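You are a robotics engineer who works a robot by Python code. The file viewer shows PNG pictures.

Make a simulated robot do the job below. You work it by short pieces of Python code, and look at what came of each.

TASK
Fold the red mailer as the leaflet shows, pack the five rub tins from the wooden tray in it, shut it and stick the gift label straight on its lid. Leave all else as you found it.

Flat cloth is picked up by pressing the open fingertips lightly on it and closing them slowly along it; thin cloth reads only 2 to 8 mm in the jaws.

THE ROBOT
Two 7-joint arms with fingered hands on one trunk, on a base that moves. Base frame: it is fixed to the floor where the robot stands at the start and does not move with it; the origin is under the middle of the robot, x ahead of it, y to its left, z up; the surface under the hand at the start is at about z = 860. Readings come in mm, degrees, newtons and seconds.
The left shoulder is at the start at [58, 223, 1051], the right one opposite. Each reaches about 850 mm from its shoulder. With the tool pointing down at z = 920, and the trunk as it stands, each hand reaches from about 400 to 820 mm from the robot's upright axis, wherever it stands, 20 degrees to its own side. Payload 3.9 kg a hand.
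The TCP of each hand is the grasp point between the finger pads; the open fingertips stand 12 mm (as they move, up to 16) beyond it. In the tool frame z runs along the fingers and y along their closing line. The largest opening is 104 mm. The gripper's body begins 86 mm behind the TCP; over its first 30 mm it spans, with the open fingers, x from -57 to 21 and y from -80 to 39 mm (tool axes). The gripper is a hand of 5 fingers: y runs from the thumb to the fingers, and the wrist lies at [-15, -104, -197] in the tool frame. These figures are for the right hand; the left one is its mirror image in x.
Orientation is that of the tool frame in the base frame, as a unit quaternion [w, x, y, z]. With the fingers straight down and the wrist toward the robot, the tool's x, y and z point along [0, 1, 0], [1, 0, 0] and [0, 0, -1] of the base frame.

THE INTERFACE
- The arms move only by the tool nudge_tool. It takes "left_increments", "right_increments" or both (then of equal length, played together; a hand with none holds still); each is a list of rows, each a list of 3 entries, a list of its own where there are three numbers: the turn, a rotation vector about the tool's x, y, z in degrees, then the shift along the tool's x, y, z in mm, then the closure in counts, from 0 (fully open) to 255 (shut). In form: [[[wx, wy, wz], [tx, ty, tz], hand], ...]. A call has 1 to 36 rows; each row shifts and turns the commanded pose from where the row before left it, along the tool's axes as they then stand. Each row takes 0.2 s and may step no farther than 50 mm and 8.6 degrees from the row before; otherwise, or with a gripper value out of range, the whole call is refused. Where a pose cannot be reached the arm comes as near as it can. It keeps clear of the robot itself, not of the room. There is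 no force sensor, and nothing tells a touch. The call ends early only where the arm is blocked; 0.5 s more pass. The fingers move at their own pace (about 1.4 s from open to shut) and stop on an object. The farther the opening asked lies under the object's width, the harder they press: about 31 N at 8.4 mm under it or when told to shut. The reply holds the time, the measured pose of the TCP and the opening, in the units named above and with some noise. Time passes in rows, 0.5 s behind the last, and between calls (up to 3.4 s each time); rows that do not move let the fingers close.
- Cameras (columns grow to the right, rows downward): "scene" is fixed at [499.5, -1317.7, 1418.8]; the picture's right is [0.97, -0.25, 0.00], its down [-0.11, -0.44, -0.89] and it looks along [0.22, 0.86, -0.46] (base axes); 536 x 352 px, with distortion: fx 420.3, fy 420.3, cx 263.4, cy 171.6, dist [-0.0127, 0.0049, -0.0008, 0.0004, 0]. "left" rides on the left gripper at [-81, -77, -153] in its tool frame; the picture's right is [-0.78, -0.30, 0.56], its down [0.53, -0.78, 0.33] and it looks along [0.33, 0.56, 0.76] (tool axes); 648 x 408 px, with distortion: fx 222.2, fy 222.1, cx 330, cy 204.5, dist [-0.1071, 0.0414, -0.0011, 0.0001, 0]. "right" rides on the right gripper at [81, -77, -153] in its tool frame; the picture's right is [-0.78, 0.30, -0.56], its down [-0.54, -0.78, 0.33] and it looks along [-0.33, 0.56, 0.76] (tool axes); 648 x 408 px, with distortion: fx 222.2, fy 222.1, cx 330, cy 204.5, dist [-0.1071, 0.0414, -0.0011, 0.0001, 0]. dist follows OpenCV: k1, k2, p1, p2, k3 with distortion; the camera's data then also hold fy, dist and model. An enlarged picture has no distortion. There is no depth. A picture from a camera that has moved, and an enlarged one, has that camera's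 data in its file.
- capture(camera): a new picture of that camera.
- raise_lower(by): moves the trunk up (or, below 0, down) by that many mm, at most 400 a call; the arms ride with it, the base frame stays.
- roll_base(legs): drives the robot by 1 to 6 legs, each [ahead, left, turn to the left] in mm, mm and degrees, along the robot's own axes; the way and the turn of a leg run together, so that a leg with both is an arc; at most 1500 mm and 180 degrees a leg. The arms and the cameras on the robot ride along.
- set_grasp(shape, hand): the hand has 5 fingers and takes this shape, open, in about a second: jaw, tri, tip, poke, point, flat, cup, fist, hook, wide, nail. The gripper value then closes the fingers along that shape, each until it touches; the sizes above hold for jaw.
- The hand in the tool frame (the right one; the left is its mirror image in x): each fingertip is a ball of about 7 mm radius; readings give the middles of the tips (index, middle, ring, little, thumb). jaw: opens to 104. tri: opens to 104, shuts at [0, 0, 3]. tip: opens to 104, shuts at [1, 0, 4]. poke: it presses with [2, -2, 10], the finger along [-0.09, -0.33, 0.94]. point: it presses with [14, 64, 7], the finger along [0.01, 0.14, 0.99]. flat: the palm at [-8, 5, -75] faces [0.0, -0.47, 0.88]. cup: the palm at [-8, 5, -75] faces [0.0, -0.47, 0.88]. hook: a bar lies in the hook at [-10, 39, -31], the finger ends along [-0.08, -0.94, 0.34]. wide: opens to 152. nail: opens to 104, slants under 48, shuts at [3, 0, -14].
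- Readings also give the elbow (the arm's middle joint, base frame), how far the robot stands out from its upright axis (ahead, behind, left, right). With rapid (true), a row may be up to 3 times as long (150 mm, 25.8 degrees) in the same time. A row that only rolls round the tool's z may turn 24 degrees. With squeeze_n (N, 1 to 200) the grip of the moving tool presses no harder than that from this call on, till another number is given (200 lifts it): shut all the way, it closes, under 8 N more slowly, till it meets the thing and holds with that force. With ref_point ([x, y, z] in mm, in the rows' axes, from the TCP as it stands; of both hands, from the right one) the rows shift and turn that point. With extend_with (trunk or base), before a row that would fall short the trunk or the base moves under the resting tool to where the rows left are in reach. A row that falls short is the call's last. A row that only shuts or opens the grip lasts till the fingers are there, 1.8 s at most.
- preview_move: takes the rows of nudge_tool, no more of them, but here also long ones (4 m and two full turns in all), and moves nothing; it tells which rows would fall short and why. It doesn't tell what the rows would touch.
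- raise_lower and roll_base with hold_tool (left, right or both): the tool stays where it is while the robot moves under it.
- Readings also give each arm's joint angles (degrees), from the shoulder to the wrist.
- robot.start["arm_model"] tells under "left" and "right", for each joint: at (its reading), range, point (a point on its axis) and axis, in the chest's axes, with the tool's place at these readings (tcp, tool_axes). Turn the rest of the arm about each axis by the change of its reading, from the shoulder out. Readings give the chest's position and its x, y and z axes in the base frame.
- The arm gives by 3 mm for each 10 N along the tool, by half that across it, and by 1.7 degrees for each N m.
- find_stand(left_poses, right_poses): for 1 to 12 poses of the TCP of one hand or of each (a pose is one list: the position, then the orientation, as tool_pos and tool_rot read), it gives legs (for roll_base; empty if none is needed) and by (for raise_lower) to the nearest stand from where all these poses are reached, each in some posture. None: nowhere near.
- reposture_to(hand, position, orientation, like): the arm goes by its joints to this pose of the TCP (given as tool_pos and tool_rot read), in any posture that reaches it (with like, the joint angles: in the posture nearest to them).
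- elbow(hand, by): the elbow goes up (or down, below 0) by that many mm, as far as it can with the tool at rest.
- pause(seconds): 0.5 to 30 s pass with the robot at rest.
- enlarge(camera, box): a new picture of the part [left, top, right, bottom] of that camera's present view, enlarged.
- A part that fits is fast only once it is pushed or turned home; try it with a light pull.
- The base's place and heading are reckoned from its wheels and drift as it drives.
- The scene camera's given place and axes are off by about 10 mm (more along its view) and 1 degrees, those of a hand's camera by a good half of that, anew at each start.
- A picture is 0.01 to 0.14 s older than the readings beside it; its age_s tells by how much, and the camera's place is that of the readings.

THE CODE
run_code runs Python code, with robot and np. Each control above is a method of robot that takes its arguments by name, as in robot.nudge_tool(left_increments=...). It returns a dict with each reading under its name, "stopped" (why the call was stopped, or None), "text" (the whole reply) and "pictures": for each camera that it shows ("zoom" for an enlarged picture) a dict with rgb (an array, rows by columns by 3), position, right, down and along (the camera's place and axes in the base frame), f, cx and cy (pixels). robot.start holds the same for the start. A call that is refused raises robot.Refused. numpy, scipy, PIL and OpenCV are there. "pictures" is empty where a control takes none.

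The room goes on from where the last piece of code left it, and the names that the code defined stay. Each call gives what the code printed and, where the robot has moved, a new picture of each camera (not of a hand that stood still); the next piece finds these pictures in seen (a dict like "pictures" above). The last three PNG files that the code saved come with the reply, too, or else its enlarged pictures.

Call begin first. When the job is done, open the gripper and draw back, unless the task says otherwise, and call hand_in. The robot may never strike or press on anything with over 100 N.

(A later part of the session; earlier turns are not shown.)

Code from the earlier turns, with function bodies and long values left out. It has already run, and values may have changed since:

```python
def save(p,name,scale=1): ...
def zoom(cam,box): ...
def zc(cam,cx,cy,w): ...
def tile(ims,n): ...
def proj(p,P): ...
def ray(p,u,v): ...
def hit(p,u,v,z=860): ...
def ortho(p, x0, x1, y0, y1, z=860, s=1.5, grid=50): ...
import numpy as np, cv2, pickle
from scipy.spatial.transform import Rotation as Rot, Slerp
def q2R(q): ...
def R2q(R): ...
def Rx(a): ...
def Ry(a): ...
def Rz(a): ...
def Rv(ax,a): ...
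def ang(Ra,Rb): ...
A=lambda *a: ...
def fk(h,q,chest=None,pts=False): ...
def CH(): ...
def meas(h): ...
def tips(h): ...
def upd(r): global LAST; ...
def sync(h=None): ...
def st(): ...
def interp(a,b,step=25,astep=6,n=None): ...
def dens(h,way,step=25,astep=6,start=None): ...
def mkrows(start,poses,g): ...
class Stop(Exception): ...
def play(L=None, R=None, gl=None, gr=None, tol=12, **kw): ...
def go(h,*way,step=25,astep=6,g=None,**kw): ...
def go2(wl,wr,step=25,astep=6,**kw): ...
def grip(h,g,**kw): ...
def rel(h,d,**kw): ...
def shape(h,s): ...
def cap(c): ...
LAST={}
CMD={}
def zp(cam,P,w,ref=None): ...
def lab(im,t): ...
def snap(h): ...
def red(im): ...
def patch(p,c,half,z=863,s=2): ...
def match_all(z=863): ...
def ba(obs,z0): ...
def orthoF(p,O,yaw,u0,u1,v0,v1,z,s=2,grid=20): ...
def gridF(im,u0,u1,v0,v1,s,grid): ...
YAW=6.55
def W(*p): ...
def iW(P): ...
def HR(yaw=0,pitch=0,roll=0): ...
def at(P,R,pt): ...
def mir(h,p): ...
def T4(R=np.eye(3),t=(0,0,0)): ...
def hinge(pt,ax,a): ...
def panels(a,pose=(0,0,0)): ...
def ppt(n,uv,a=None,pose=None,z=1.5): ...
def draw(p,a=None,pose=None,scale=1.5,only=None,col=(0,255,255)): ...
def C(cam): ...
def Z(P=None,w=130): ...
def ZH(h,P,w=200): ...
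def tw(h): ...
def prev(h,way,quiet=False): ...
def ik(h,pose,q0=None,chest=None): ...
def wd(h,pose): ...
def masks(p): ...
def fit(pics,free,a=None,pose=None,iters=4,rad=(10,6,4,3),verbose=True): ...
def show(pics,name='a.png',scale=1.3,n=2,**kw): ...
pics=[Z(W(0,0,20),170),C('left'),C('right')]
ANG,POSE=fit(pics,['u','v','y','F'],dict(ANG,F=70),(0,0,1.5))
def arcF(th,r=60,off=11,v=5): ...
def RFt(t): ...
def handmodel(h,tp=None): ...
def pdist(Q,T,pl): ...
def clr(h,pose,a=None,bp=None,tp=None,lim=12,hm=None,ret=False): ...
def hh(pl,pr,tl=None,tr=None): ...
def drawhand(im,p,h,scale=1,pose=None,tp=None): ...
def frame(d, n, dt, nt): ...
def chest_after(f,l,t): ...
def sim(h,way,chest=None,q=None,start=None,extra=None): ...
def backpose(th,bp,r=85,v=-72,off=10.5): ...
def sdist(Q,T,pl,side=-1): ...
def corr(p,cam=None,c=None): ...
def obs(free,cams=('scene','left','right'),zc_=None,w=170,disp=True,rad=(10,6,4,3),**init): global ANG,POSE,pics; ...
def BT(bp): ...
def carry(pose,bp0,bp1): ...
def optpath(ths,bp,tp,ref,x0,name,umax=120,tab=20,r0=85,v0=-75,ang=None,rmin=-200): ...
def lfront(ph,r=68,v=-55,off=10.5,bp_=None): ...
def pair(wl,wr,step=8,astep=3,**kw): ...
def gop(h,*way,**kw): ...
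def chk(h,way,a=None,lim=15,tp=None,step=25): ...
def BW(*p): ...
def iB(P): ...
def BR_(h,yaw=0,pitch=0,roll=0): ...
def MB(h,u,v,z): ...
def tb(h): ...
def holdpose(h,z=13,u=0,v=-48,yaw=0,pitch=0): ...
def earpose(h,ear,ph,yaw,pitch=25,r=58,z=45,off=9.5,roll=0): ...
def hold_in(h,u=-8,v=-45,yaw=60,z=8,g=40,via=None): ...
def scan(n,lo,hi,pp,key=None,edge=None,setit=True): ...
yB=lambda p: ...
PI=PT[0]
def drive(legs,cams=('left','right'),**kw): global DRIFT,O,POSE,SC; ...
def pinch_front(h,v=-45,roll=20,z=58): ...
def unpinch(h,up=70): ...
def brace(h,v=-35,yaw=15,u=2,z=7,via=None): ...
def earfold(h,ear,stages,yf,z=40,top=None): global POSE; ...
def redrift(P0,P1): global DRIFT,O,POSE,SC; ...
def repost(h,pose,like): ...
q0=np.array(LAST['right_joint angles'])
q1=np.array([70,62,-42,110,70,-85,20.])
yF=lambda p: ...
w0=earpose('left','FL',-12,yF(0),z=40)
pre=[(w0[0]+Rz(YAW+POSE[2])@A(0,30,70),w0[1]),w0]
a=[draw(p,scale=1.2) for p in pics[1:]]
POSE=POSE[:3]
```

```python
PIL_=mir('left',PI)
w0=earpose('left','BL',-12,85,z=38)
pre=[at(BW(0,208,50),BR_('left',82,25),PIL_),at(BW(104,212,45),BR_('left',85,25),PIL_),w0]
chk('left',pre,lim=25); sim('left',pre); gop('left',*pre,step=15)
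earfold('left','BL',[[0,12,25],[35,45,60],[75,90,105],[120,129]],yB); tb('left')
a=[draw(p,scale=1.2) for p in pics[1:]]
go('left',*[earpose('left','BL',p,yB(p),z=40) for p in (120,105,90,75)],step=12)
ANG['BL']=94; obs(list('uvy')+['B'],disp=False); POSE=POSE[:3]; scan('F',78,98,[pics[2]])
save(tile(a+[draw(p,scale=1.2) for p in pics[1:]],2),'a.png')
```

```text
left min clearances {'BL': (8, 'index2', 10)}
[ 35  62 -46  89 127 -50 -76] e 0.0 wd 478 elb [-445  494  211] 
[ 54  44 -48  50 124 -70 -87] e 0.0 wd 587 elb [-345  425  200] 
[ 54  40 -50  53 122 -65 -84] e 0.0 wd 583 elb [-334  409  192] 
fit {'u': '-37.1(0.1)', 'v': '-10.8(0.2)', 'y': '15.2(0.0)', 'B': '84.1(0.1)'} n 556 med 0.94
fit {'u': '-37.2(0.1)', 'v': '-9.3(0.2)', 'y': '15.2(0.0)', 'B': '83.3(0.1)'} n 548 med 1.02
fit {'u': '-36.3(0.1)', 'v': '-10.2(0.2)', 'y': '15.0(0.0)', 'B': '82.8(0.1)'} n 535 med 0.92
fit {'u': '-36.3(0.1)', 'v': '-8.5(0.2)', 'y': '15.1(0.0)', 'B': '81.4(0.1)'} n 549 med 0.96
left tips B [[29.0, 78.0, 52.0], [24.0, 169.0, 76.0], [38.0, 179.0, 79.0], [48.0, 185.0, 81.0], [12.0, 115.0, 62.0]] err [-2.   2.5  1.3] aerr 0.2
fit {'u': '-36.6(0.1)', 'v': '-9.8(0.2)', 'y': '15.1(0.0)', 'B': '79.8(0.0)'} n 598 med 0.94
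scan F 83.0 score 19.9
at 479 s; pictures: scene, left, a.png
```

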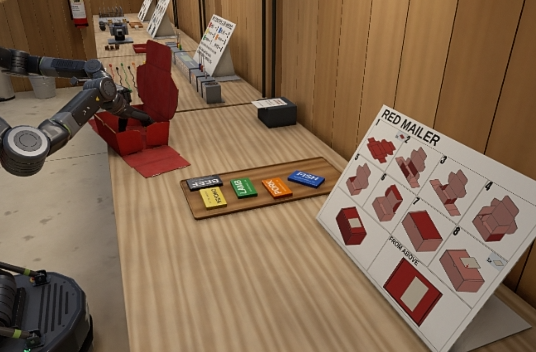

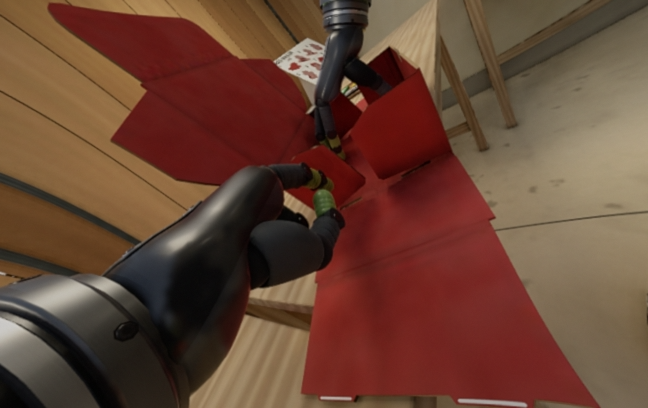

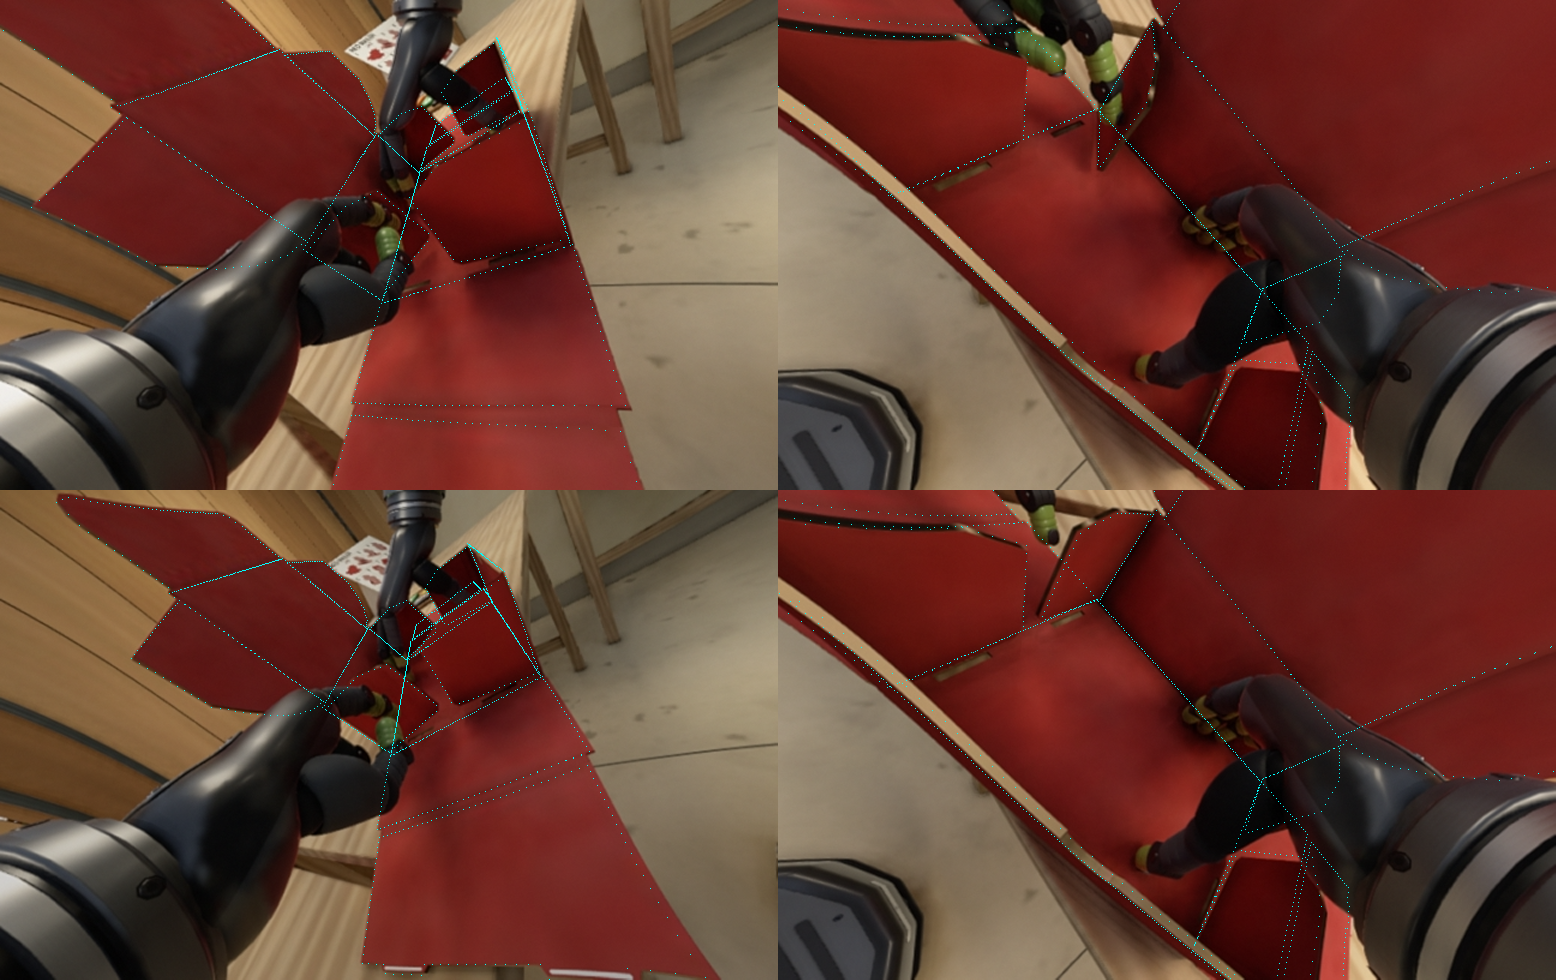

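```python
ANG.update(BL=93,FL=93)
gop('left',at(BW(10,200,80),CMD['left'][1],PIL_),at(BW(0,260,130),BR_('left',80,25),PIL_))
shape('left','flat'); play(L=[CMD['left']]*5); FLL=np.array(LAST['left_fingertips']); print(FLL.tolist())
go('right',holdpose('right',19,0,-35,15),step=4); grip('right',22)
go('right',holdpose('right',19,-2,-42,15),holdpose('right',7,-2,-42,15),step=4); tb('right')
print(clr('right',meas('right'),dict(ANG,B=87,F=88),lim=20))
def touchz(h,pose,names,a):
    hm=handmodel(h); p=pose[0].copy()
    for i in range(20):
        c=clr(h,(p,pose[1]),a,hm=hm,ret=True); d=min(c[n][0] for n in names); p=p-A(0,0,d*0.9)
        if abs(d)<0.1: break
    return (p,pose[1])
Rf=BR_('left',90,27)
pb=touchz('left',at(BW(22,92,110),Rf,FLL[1]),['BL'],dict(ANG,B=88.5)); pf=touchz('left',at(BW(-30,92,110),Rf,FLL[1]),['FL'],dict(ANG,F=89))
for p in (pb,pf): print(np.round(iB(p[0]+FLL@p[1].T)).tolist(),clr('left',p,dict(ANG,B=88.5,F=89),lim=15),hh(p,meas('right')))
```

```text
[[-12.0, 96.1, -23.7], [11.4, 106.4, -18.5], [32.9, 97.4, -24.2], [53.6, 73.5, -32.8], [-39.8, 55.9, -47.3]]
right tips B [[50.0, -20.0, 12.0], [55.0, -37.0, 13.0], [59.0, -54.0, 17.0], [62.0, -68.0, 33.0], [-55.0, -55.0, 12.0]] err [1.5 1.5 8.1] aerr 1.2
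floor:-0(thumb3) B:2(middle2) table:3(thumb3) F:5(thumb1) BR:13(palm)
[[-1.0, 104.0, 86.0], [22.0, 92.0, 87.0], [44.0, 103.0, 88.0], [64.0, 128.0, 84.0], [-29.0, 150.0, 89.0]] BL:0(ring3) DL:8(little3) FL:10(index3) B:13(little3) (97, 'middle3', 'palm')
[[-53.0, 104.0, 88.0], [-30.0, 92.0, 88.0], [-8.0, 103.0, 89.0], [12.0, 128.0, 86.0], [-81.0, 150.0, 91.0]] FL:0(index3) (106, 'index3', 'camera')
at 489 s; pictures: scene, right, left
```

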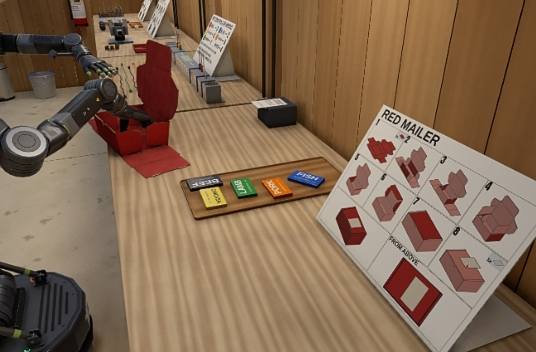

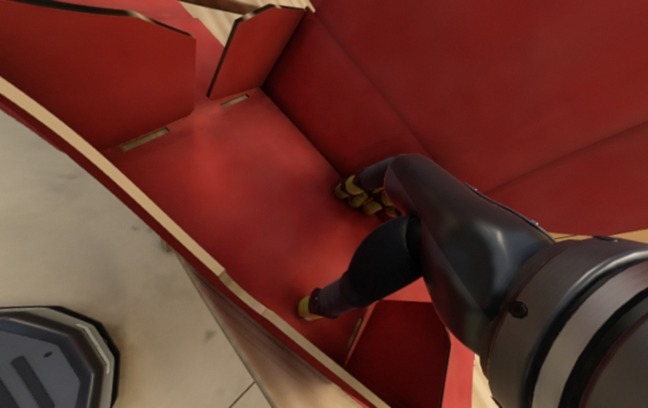

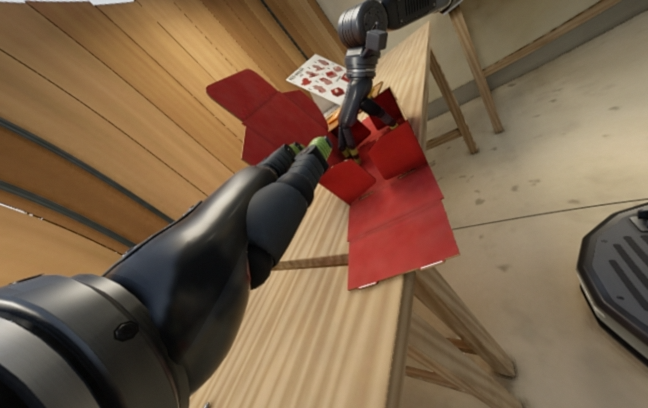

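```python
pb=touchz('left',at(BW(2,86,110),Rf,FLL[1]),['BL','FL'],dict(ANG,B=90,F=90)); print(np.round(iB(pb[0]+FLL@pb[1].T)).tolist(),clr('left',pb,dict(ANG,B=90,F=90),lim=15))
up=(pb[0]+A(0,0,22),pb[1])
gop('left',up); go('left',(pb[0]-A(0,0,1.5),pb[1]),step=4); tb('left')
obs(list('uvy')+['B','lid'],disp=False,B=87); scan('F',78,98,[pics[2]]); a=[draw(p,scale=1.2) for p in pics[1:]]
go('left',up,step=6)
obs(list('uvy')+['B','lid','DL','DR'],disp=False); scan('F',78,98,[pics[2]]); POSE=POSE[:3]
save(tile(a+[draw(p,scale=1.2) for p in pics[1:]],2),'a.png')
```

```text
[[-21.0, 98.0, 83.0], [2.0, 86.0, 83.0], [23.0, 97.0, 84.0], [44.0, 122.0, 81.0], [-49.0, 144.0, 86.0]] FL:0(index3) BL:1(ring3)
left tips B [[-26.0, 100.0, 84.0], [-2.0, 87.0, 83.0], [19.0, 97.0, 85.0], [41.0, 123.0, 81.0], [-53.0, 145.0, 86.0]] err [-3.8  1.1  1.6] aerr 0.2
fit {'u': '-36.7(0.1)', 'v': '-9.9(0.2)', 'y': '15.1(0.0)', 'B': '80.7(0.2)', 'lid': '1.2(0.2)'} n 608 med 0.78
scan F 82.5 score 19.9
fit {'u': '-36.5(0.1)', 'v': '-10.5(0.2)', 'y': '15.2(0.0)', 'B': '81.7(0.3)', 'lid': '-0.2(0.4)', 'DL': '-0.9(0.4)', 'DR': '8.2(0.3)'} n 582 med 0.97
scan F 82.5 score 19.9
at 494 s; pictures: scene, left, a.png
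```

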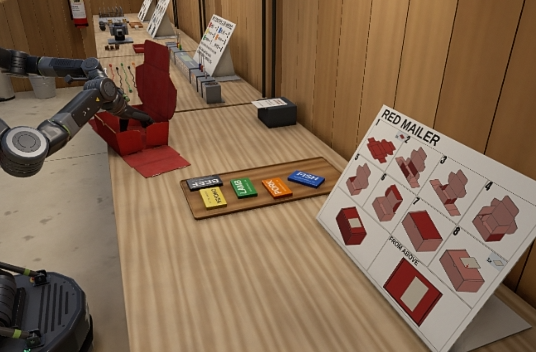

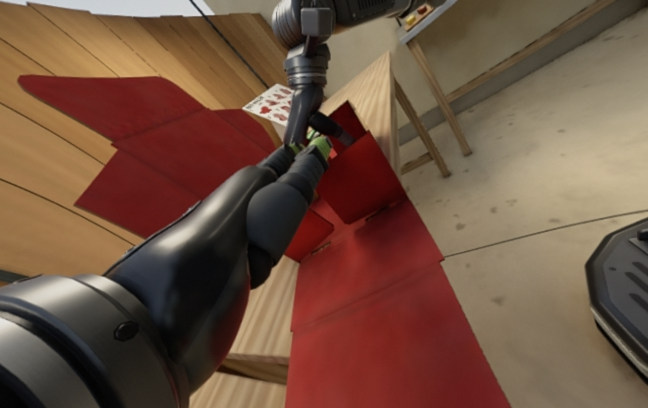

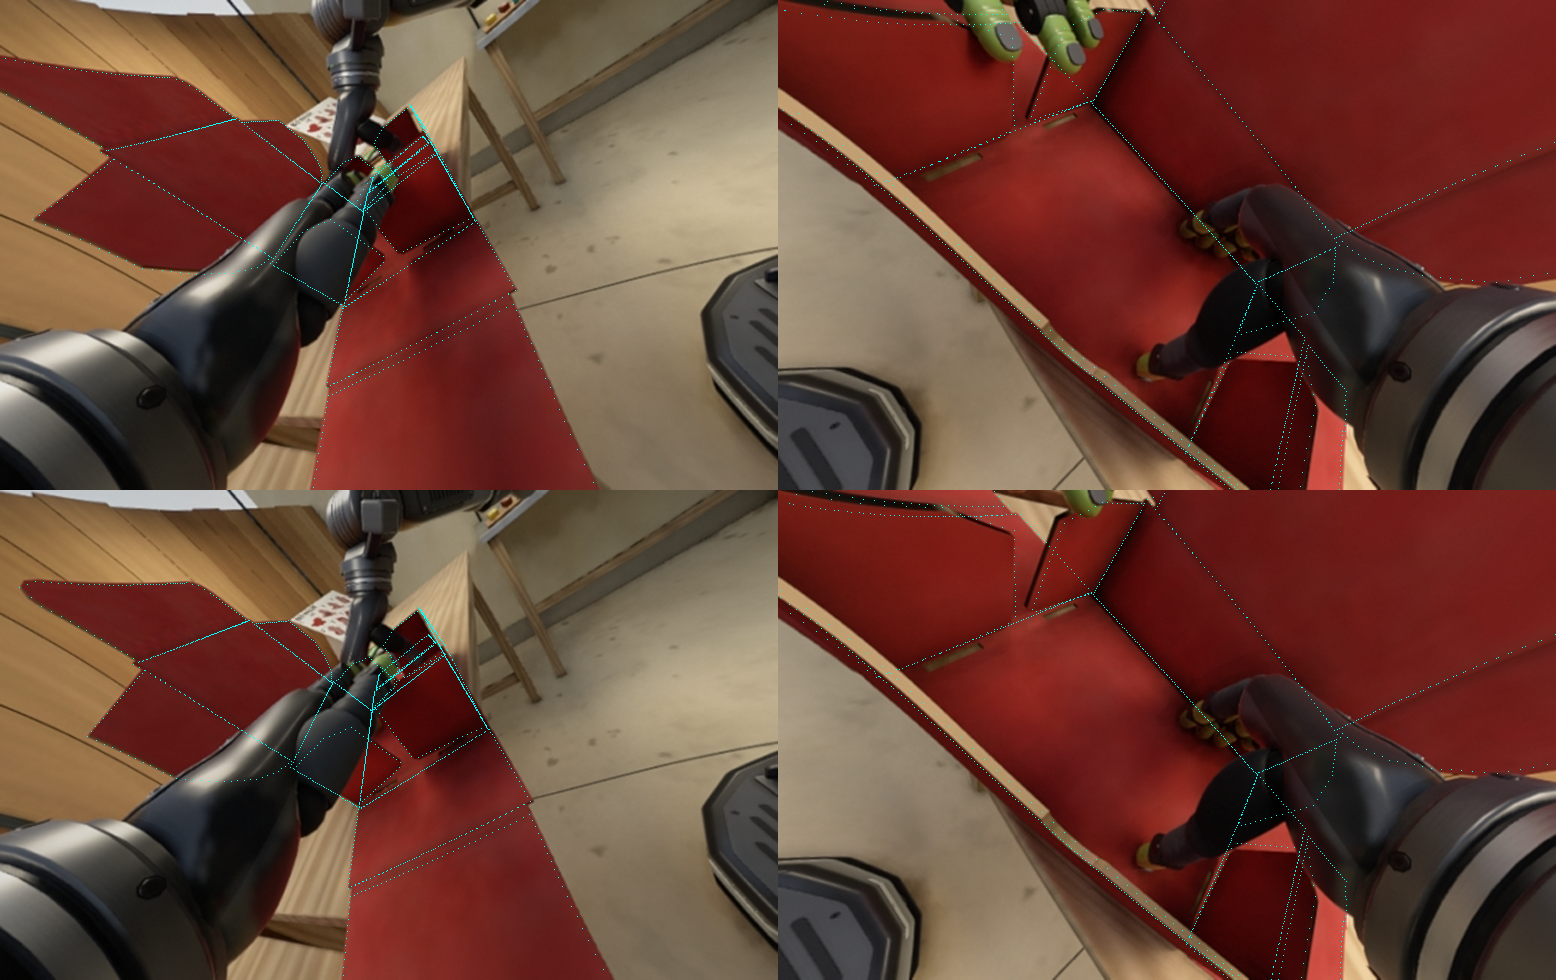

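```python
def resync(h,n=4):
    ps=[];Rs=[]
    for i in range(n):
        upd(robot.pause(seconds=0.5)); p,R=meas(h); ps.append(p); Rs.append(R)
    new=(np.mean(ps,0),Rot.from_matrix(Rs).mean().as_matrix()); print(h,'resync',new[0]-CMD[h][0],'%.2f'%ang(new[1],CMD[h][1]),np.std(ps,0)); CMD[h]=new
resync('left')
go('left',up,(pb[0]-A(0,0,6),pb[1]),step=4); tb('left'); print(LAST['left_fingertips'])
obs(list('uvy')+['B'],disp=False,B=85); scan('F',78,98,[pics[2]]); a=[draw(p,scale=1.2) for p in pics[1:]]
go('left',up,step=6)
obs(list('uvy')+['B'],disp=False); scan('F',78,98,[pics[2]]); POSE=POSE[:3]
save(tile(a+[draw(p,scale=1.2) for p in pics[1:]],2),'a.png')
```

```text
left resync [-2.86  0.5   0.96] 0.32 [0.05 0.04 0.04]
left tips B [[-20.0, 98.0, 81.0], [2.0, 87.0, 79.0], [24.0, 97.0, 83.0], [46.0, 123.0, 76.0], [-49.0, 145.0, 81.0]] err [ 0.  -0.7  1. ] aerr 0.6
[[-10.6, 97.1, -25.9], [11.4, 106.4, -18.5], [33.0, 98.8, -26.7], [55.0, 72.8, -32.3], [-39.8, 55.9, -47.3]]
fit {'u': '-37.3(0.1)', 'v': '-9.3(0.2)', 'y': '15.1(0.0)', 'B': '83.0(0.0)'} n 511 med 0.60
scan F 85.0 score 20.6
fit {'u': '-37.8(0.1)', 'v': '-10.8(0.2)', 'y': '15.2(0.0)', 'B': '83.1(0.0)'} n 556 med 0.76
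scan F 85.5 score 21.5
at 500 s; pictures: scene, left, a.png
```

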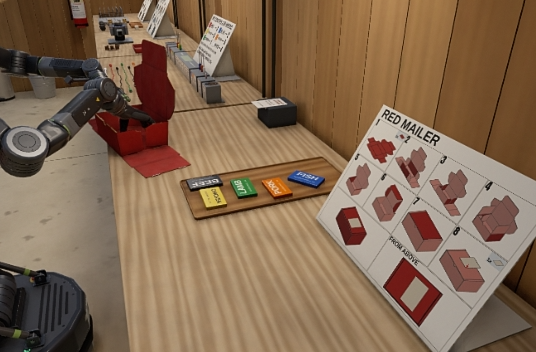

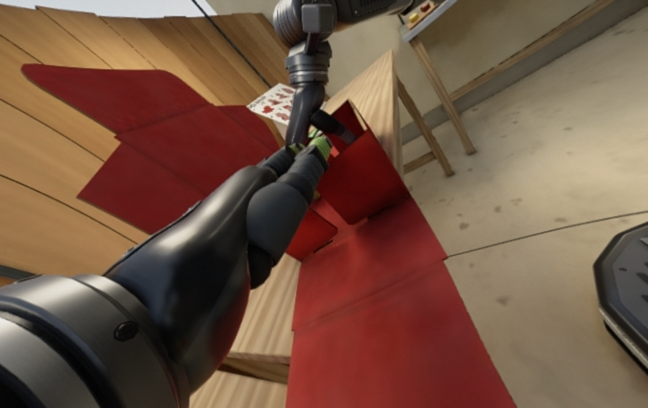

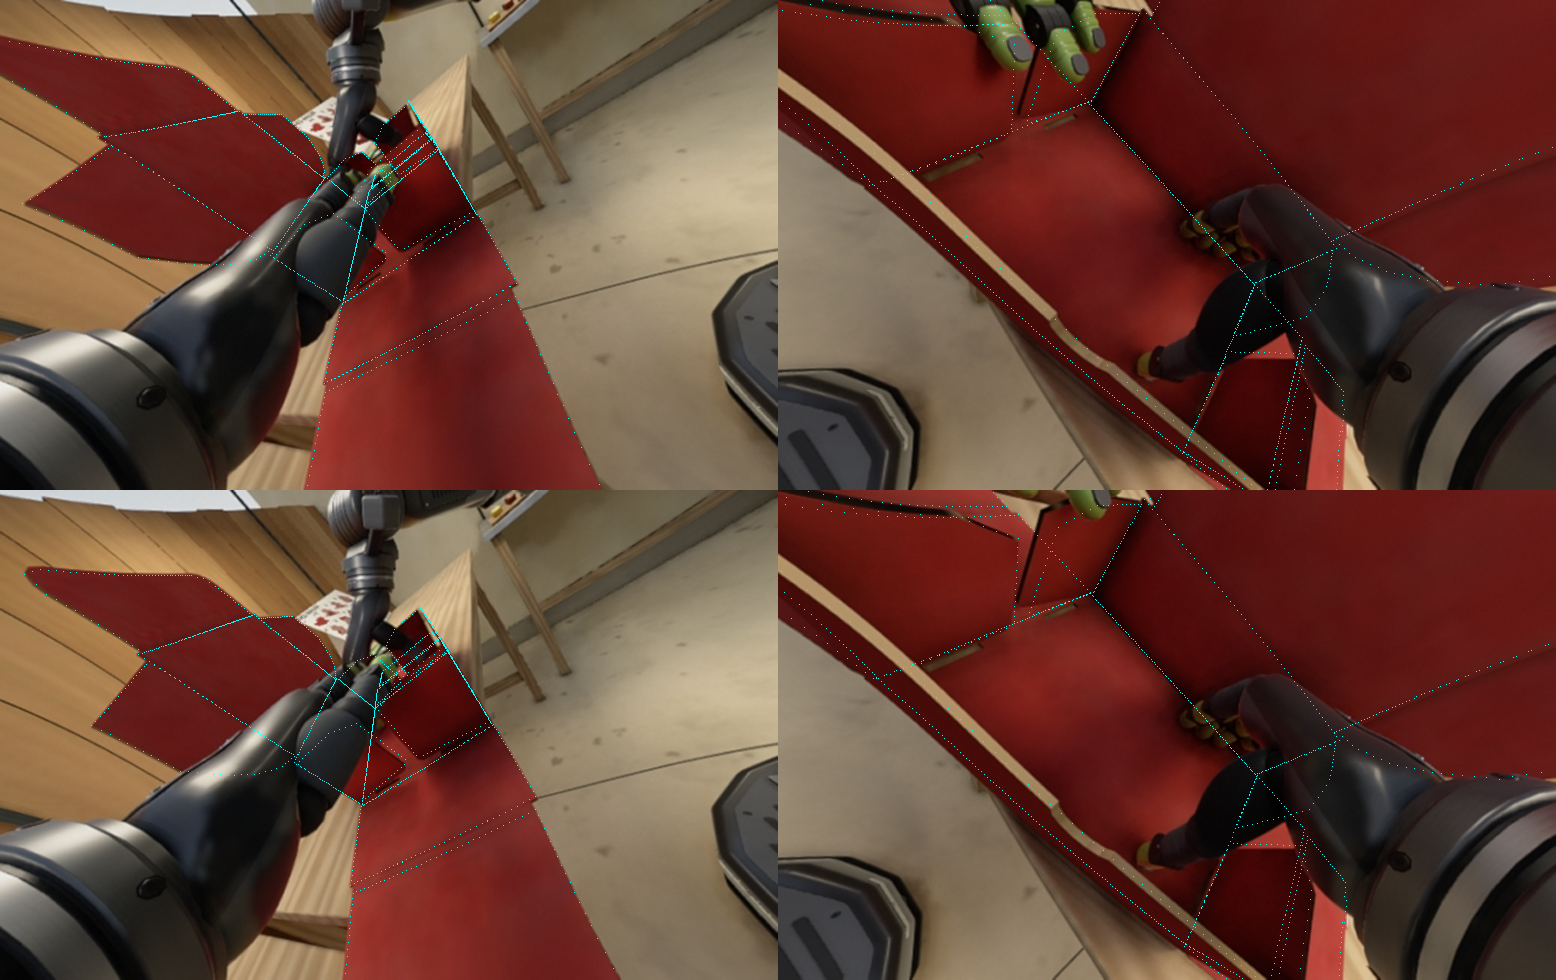

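```python
ANG['BL']=99
go('left',(pb[0]-A(0,0,12),pb[1]),step=4); tb('left'); print(LAST['left_fingertips'])
obs(list('uvy')+['B'],disp=False,B=86); scan('F',78,98,[pics[2]])
go('left',up,step=6)
obs(list('uvy')+['B'],disp=False); scan('F',78,98,[pics[2]]); POSE=POSE[:3]
show(pics,scale=1.2)
```

```text
left tips B [[-20.0, 99.0, 79.0], [3.0, 87.0, 76.0], [22.0, 97.0, 81.0], [47.0, 124.0, 74.0], [-49.0, 145.0, 77.0]] err [-0.2 -0.3  3.3] aerr 1.2
[[-11.8, 98.0, -27.0], [11.4, 106.4, -18.5], [30.5, 100.6, -27.3], [55.3, 73.1, -33.1], [-39.8, 55.9, -47.3]]
fit {'u': '-37.7(0.1)', 'v': '-11.7(0.2)', 'y': '15.3(0.0)', 'B': '86.2(0.0)'} n 590 med 0.77
scan F 88.0 score 22.0
fit {'u': '-37.2(0.1)', 'v': '-9.2(0.2)', 'y': '15.1(0.0)', 'B': '83.0(0.0)'} n 592 med 0.71
scan F 85.0 score 20.6
at 505 s; pictures: scene, left, a.png
```

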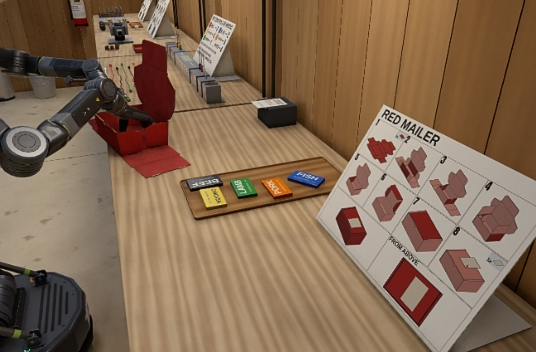

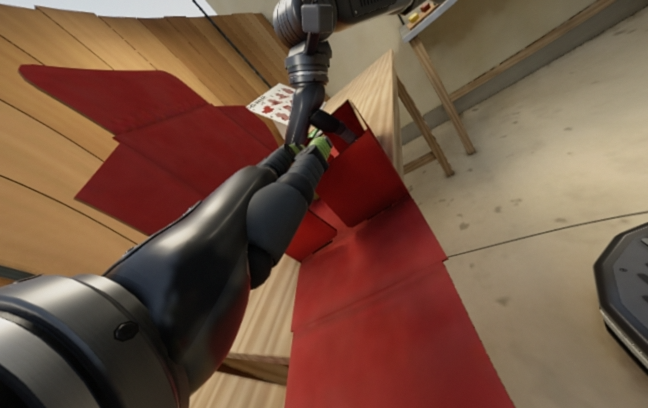

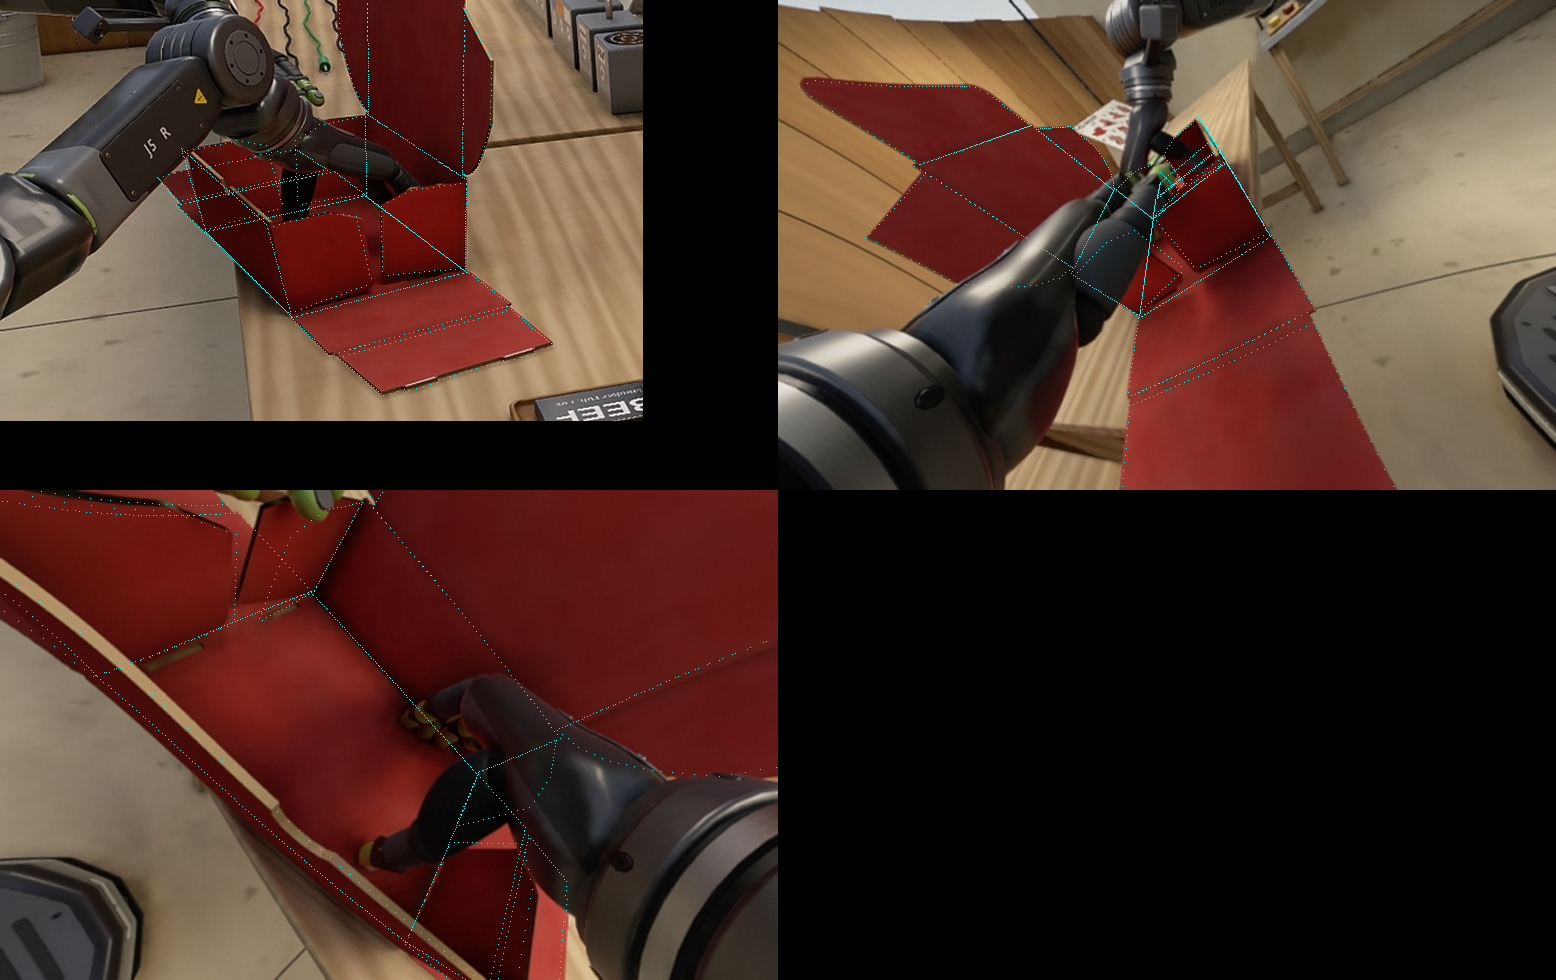

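```python
ANG.update(BL=87,FL=91)
def sidepose(h,sg,u,yaw,pitch,r=70,off=10,ref=None,a=None):
    n='L' if h=='left' else 'R'; t=1 if h=='left' else -1
    return at(ppt(n,(u,t*(113+r)),dict(ANG,**{n:sg}),z=1.5-off),BR_(h,yaw,pitch),ref)
def liftpath(h,ref):
    sg=[-12,0,10,20,35,50,65,80,90]
    U=np.interp(sg,[0,20,90],[-61,-58,-50]); Y=np.interp(sg,[0,20,60,90],[15,25,50,62]); Pt=np.interp(sg,[0,20,90],[28,24,20])
    return sg,[sidepose(h,s,u,y,p,ref=ref) for s,u,y,p in zip(sg,U,Y,Pt)]
sg,wl=liftpath('left',FLL[1])
pre0=(wl[0][0]+Rz(YAW+POSE[2])@A(-45,10,0),wl[0][1])
pre=[at(BW(-10,200,110),BR_('left',80,24),FLL[1]),at(BW(-110,215,70),BR_('left',55,10),FLL[1]),at(BW(-112,195,0),BR_('left',25,18),FLL[1]),pre0]
chk('left',pre,lim=25)
sim('left',pre+wl,extra=lambda k,w:(np.round(iB(w[0]+w[1]@FLL[1])),clr('left',w,dict(ANG,L=max(sg[max(k-4,0)],0)),lim=14)))
prev('left',pre+wl)
```

```text
left min clearances {'FL': (19, 'index3', 0), 'BL': (18, 'ring3', 0), 'L': (23, 'middle3', 16)}
[ 30  74 -46 101 133 -42 -75] e 0.0 wd 431 elb [-487  521  256] (array([-10., 200., 110.]), '')
[ 31  94 -68 142  28 -22  42] e 0.1 wd 244 elb [-546  538  348] (array([-110.,  215.,   70.]), '')
[  9  61 -73 139 -32 -67  84] e 1.4 wd 257 elb [-519  485  165] (array([-112.,  195.,    0.]), '')
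[  4  47 -74 126 -52 -74  93] e 0.0 wd 323 elb [-532  435  103] (array([-106.,  189.,  -23.]), '')
[ 10  46 -71 122 -45 -71  91] e 0.0 wd 339 elb [-508  431  102] (array([-61., 179., -23.]), 'L:12(middle2) table:13(middle3)')
[ 10  47 -71 125 -43 -72  90] e 0.0 wd 325 elb [-508  437  107] (array([-61., 183.,  -8.]), 'L:-2(middle2) L3:1(ring3) L2:1(ring3) table:14(middle3)')
[ 12  53 -70 130 -38 -67  88] e 0.0 wd 305 elb [-504  460  133] (array([-59., 184.,   4.]), 'L:-3(index3) L2:1(middle2) L3:5(ring3) table:13(middle3)')
[ 15  59 -70 133 -31 -62  85] e 0.0 wd 288 elb [-499  479  161] (array([-58., 182.,  16.]), 'L:-5(index3) L2:0(middle2) L3:6(middle2)')
[ 19  67 -70 135 -25 -49  83] e 0.0 wd 280 elb [-498  504  204] (array([-56., 176.,  33.]), 'L:-7(index3) L2:3(middle2) L3:6(middle2)')
[ 26  73 -70 134 -15 -35  77] e 0.0 wd 285 elb [-496  517  238] (array([-55., 166.,  49.]), 'L:-6(index3) L2:6(middle3) L3:10(middle2)')
[ 36  75 -75 131  -1 -25  65] e 0.0 wd 297 elb [-487  521  259] (array([-53., 152.,  61.]), 'L:-4(index3) L2:7(index3) L3:12(index3)')
[ 48  75 -83 129  15 -20  51] e 0.0 wd 309 elb [-471  520  270] (array([-51., 135.,  69.]), 'L:-1(index3) L2:6(index3) L3:13(index3) FL:13(index3) F:14(index3)')
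[ 58  73 -91 126  27 -17  40] e 0.0 wd 321 elb [-456  518  279] (array([-50., 123.,  72.]), 'L:0(middle3) FL:3(index3) F:5(index3) L2:7(index3) L3:14(index3)')
left hand would fall short: row 4, 5 (row 4: joint 4 at its end (1 is at the shoulder); short by 36.0 mm and 11.0 degrees; another posture of the arm reaches the last pose; with extend_with the robot looks for a place from which the rows are in reach)
at 505 s; pictures: scene
```

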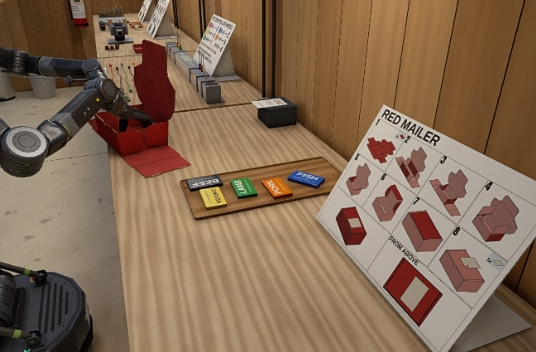

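```python
def liftpath(h,ref):
    sg=[-12,0,10,20,35,50,65,80,90]
    U=np.interp(sg,[0,20,90],[-54,-52,-42]); Y=np.interp(sg,[0,20,60,90],[48,52,66,76]); Pt=np.interp(sg,[0,20,90],[30,26,20])
    return sg,[sidepose(h,s,u,y,p,r=68,off=12,ref=ref) for s,u,y,p in zip(sg,U,Y,Pt)]
sg,wl=liftpath('left',FLL[1])
pre=[at(BW(-10,200,110),BR_('left',85,24),FLL[1]),at(BW(-100,225,60),BR_('left',75,20),FLL[1]),at(BW(-112,215,20),BR_('left',68,24),FLL[1]),at(BW(-108,200,-24),BR_('left',55,28),FLL[1])]
chk('left',pre+wl[:1],lim=25,step=10)
sim('left',pre+wl,extra=lambda k,w:(np.round(iB(w[0]+w[1]@FLL[1])),clr('left',w,dict(ANG,L=max(sg[max(k-4,0)],0)),lim=14)))
prev('left',pre+wl)
```

```text
left min clearances {'FL': (18, 'index3', 0), 'BL': (17, 'ring3', 1), 'L3': (7, 'little3', 31), 'L2': (13, 'middle2', 41), 'L': (13, 'middle2', 41), 'table': (2, 'ring3', 41)}
[ 33  71 -45  96 133 -51 -78] e 0.0 wd 452 elb [-473  514  244] (array([-10., 200., 110.]), '')
[ 15  90 -53 119 152 -21 -97] e 0.0 wd 356 elb [-534  537  327] (array([-100.,  225.,   60.]), '')
[ -20   80  -26  119  164  -11 -116] e 0.1 wd 354 elb [-556  531  274] (array([-112.,  215.,   20.]), 'L3:13(little3)')
[ -26   60  -22  117  159   -1 -123] e 0.0 wd 362 elb [-613  489  180] (array([-108.,  200.,  -24.]), '')
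[ -14   53  -30  114  160    7 -123] e 0.0 wd 378 elb [-587  466  139] (array([-54., 177., -24.]), 'table:2(ring3) L2:13(middle2) L:13(middle2) L3:14(middle2)')
[ -15   56  -29  116  161    8 -122] e 0.0 wd 367 elb [-586  475  150] (array([-54., 181., -10.]), 'L2:-0(middle2) L:-0(middle2) L3:0(middle2) table:3(ring3)')
[ -10   62  -33  119  164   10 -120] e 0.0 wd 356 elb [-566  494  177] (array([-53., 182.,   1.]), 'table:2(ring3) L:2(middle2) L2:2(middle2) L3:3(middle2)')
[  -2   69  -41  121  164   11 -114] e 0.0 wd 346 elb [-542  510  208] (array([-52., 181.,  13.]), 'L:1(index3) L2:4(middle2) L3:5(middle2) table:7(ring3)')
[  18   75  -60  121  164    7 -108] e 0.1 wd 346 elb [-511  522  248] (array([-50., 176.,  31.]), 'L:1(index3) L2:7(index3) L3:10(index2)')
[  50   78  -90  120  164    3 -103] e 0.1 wd 351 elb [-482  525  281] (array([-48., 166.,  46.]), 'L:2(index3) L2:8(index3) L3:12(index2)')
[  77   75 -114  118  163   -2  -98] e 0.1 wd 359 elb [-454  522  307] (array([-46., 153.,  58.]), 'L:3(middle3) L2:10(index3)')
[  89   71 -125  115  161   -6  -93] e 0.0 wd 371 elb [-429  514  325] (array([-43., 137.,  66.]), 'L:3(middle3) L2:11(middle3)')
[  93   68 -127  113  160  -10  -91] e 0.0 wd 381 elb [-412  507  333] (array([-42., 125.,  70.]), 'L:3(middle3) FL:6(middle3) L2:11(middle3)')
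every row is in reach
at 505 s; pictures: scene
```

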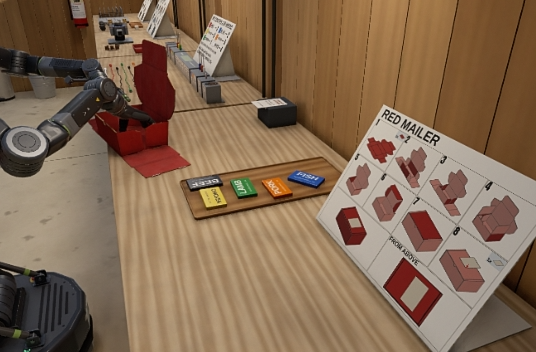

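```python
def liftpath(h,ref):
    sg=[-12,0,10,20,35,50,65,80,90]
    U=np.interp(sg,[0,20,90],[-58,-56,-44]); Y=np.interp(sg,[0,20,60,90],[48,52,66,76]); Pt=np.interp(sg,[0,20,90],[30,26,20])
    return sg,[sidepose(h,s,u,y,p,r=68,off=np.interp(s,[20,90],[12,9.5]),ref=ref) for s,u,y,p in zip(sg,U,Y,Pt)]
sg,wl=liftpath('left',FLL[1])
pre=[at(BW(-10,200,95),BR_('left',85,24),FLL[1]),at(BW(-100,225,45),BR_('left',72,24),FLL[1]),at(BW(-118,215,15),BR_('left',64,26),FLL[1]),at(BW(-112,200,-24),BR_('left',55,28),FLL[1])]
chk('left',pre+wl[:1],lim=25,step=10)
gop('left',*pre,step=15); resync('left',1); st()
go('left',pre[-1],wl[0],step=10); tb('left')
go('left',*wl[1:5],step=8); tb('left'); tb('right')
obs(list('uvy')+['L','L2'],L=35,rad=(15,10,6,4,3)); st()
```

```text
left min clearances {'FL': (16, 'index3', 0), 'BL': (14, 'ring3', 1), 'L3': (15, 'middle2', 40), 'L2': (14, 'middle2', 40), 'L': (13, 'middle2', 40), 'table': (6, 'ring3', 40)}
left resync [ 0.24 -2.44 -1.81] 0.21 [0. 0. 0.]
left pos [154.9 255.  765.9] err [0. 0. 0.] aerr 0.0 w 95.9 flat q [-28, 59, -21, 118, 152, -1, -118]
right pos [426.2  36.3 873.2] err [1.71 0.93 8.2 ] aerr 1.0 w 88.7 jaw q [51, 21, -55, 90, 37, -69, 22]
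left tips B [[-82.0, 172.0, -26.0], [-57.0, 179.0, -25.0], [-47.0, 200.0, -26.0], [-49.0, 235.0, -30.0], [-134.0, 187.0, -26.0]] err [ 1.6  1.5 -0.9] aerr 0.3
left tips B [[-79.0, 173.0, 29.0], [-53.0, 177.0, 29.0], [-40.0, 196.0, 30.0], [-36.0, 229.0, 30.0], [-127.0, 197.0, 35.0]] err [ 0.7  0.6 -0.7] aerr 0.4
right tips B [[52.0, -22.0, 12.0], [57.0, -38.0, 13.0], [61.0, -55.0, 17.0], [64.0, -70.0, 34.0], [-50.0, -53.0, 12.0]] err [2.6 0.5 8.5] aerr 1.1
fit {'u': '-36.3(0.1)', 'v': '-9.1(0.2)', 'y': '14.6(0.0)', 'L': '34.7(0.3)', 'L2': '-8.4(0.7)'} n 505 med 0.80
left pos [217.2 262.1 827.1] err [ 0.43  0.85 -0.72] aerr 0.4 w 95.9 flat q [19, 76, -62, 122, 159, 8, -103]
right pos [426.7  36.8 873.5] err [2.21 1.43 8.5 ] aerr 1.1 w 88.7 jaw q [51, 21, -55, 91, 37, -69, 22]
at 516 s; pictures: scene, left, a.png
```

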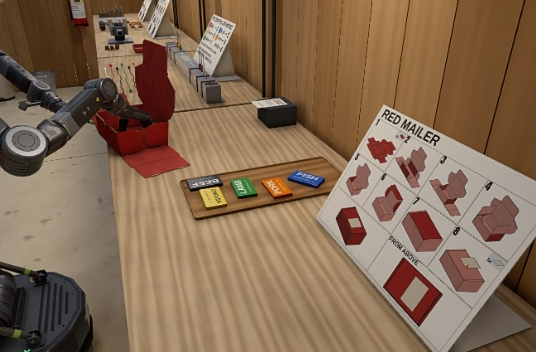

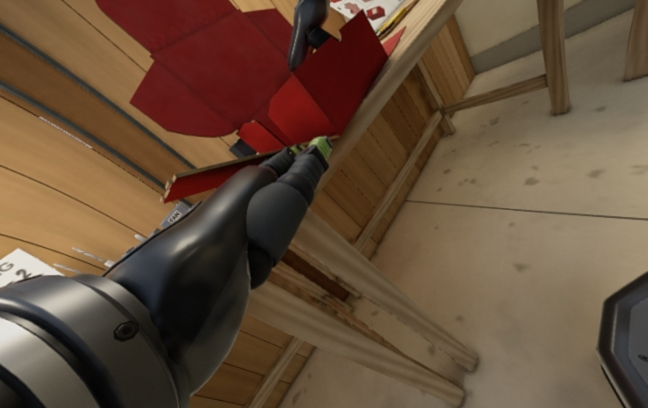

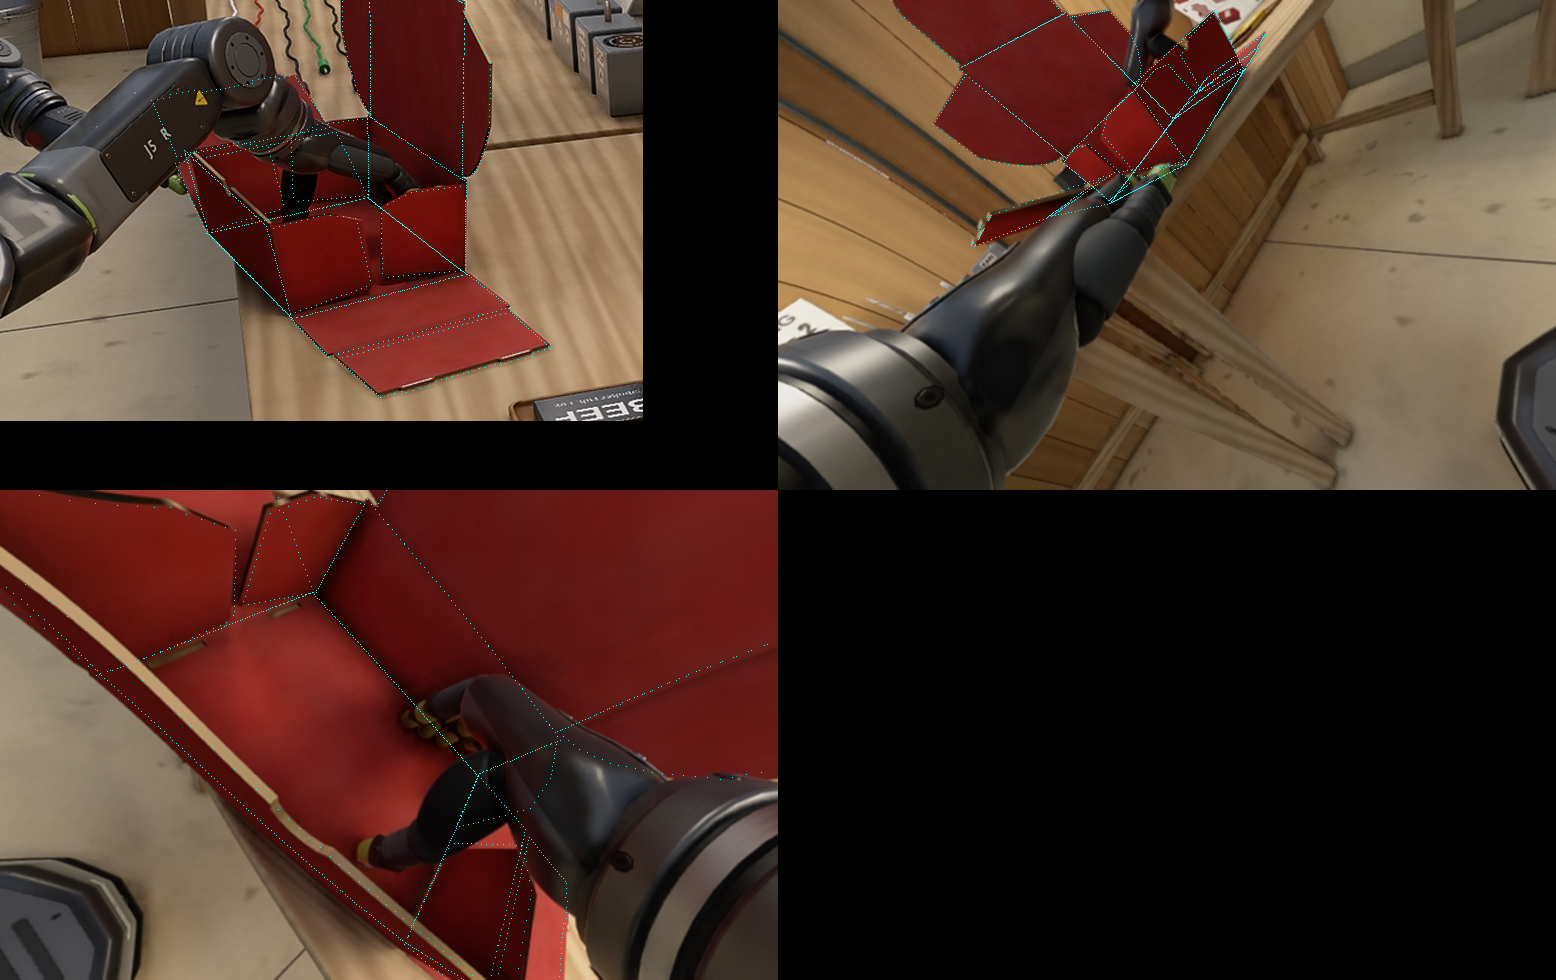

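```python
POSE=POSE[:3]; ANG['L2']=0
sg,wl=liftpath('left',FLL[1])
go('left',*wl[5:],step=8); tb('left'); tb('right')
obs(list('uvy')+['L','L2','B'],L=89,rad=(15,10,6,4,3)); st()
```

```text
left tips B [[-68.0, 129.0, 70.0], [-41.0, 124.0, 68.0], [-22.0, 137.0, 71.0], [-9.0, 168.0, 73.0], [-104.0, 166.0, 81.0]] err [2.8 0.  1.5] aerr 0.3
right tips B [[51.0, -22.0, 12.0], [56.0, -37.0, 13.0], [60.0, -55.0, 17.0], [63.0, -70.0, 34.0], [-50.0, -56.0, 12.0]] err [2.3 0.6 8.5] aerr 1.0
fit {'u': '-36.1(0.1)', 'v': '-8.5(0.2)', 'y': '14.5(0.0)', 'L': '87.7(0.8)', 'L2': '5.7(1.7)', 'B': '82.9(0.0)'} n 467 med 0.66
left pos [265.2 245.3 875.2] err [2.57 0.99 1.48] aerr 0.3 w 0.0 flat q [90, 68, -123, 112, 152, -11, -84]
right pos [426.4  36.7 873.5] err [1.91 1.33 8.5 ] aerr 1.0 w 88.5 jaw q [50, 21, -55, 90, 37, -69, 23]
at 521 s; pictures: scene, left, a.png
```

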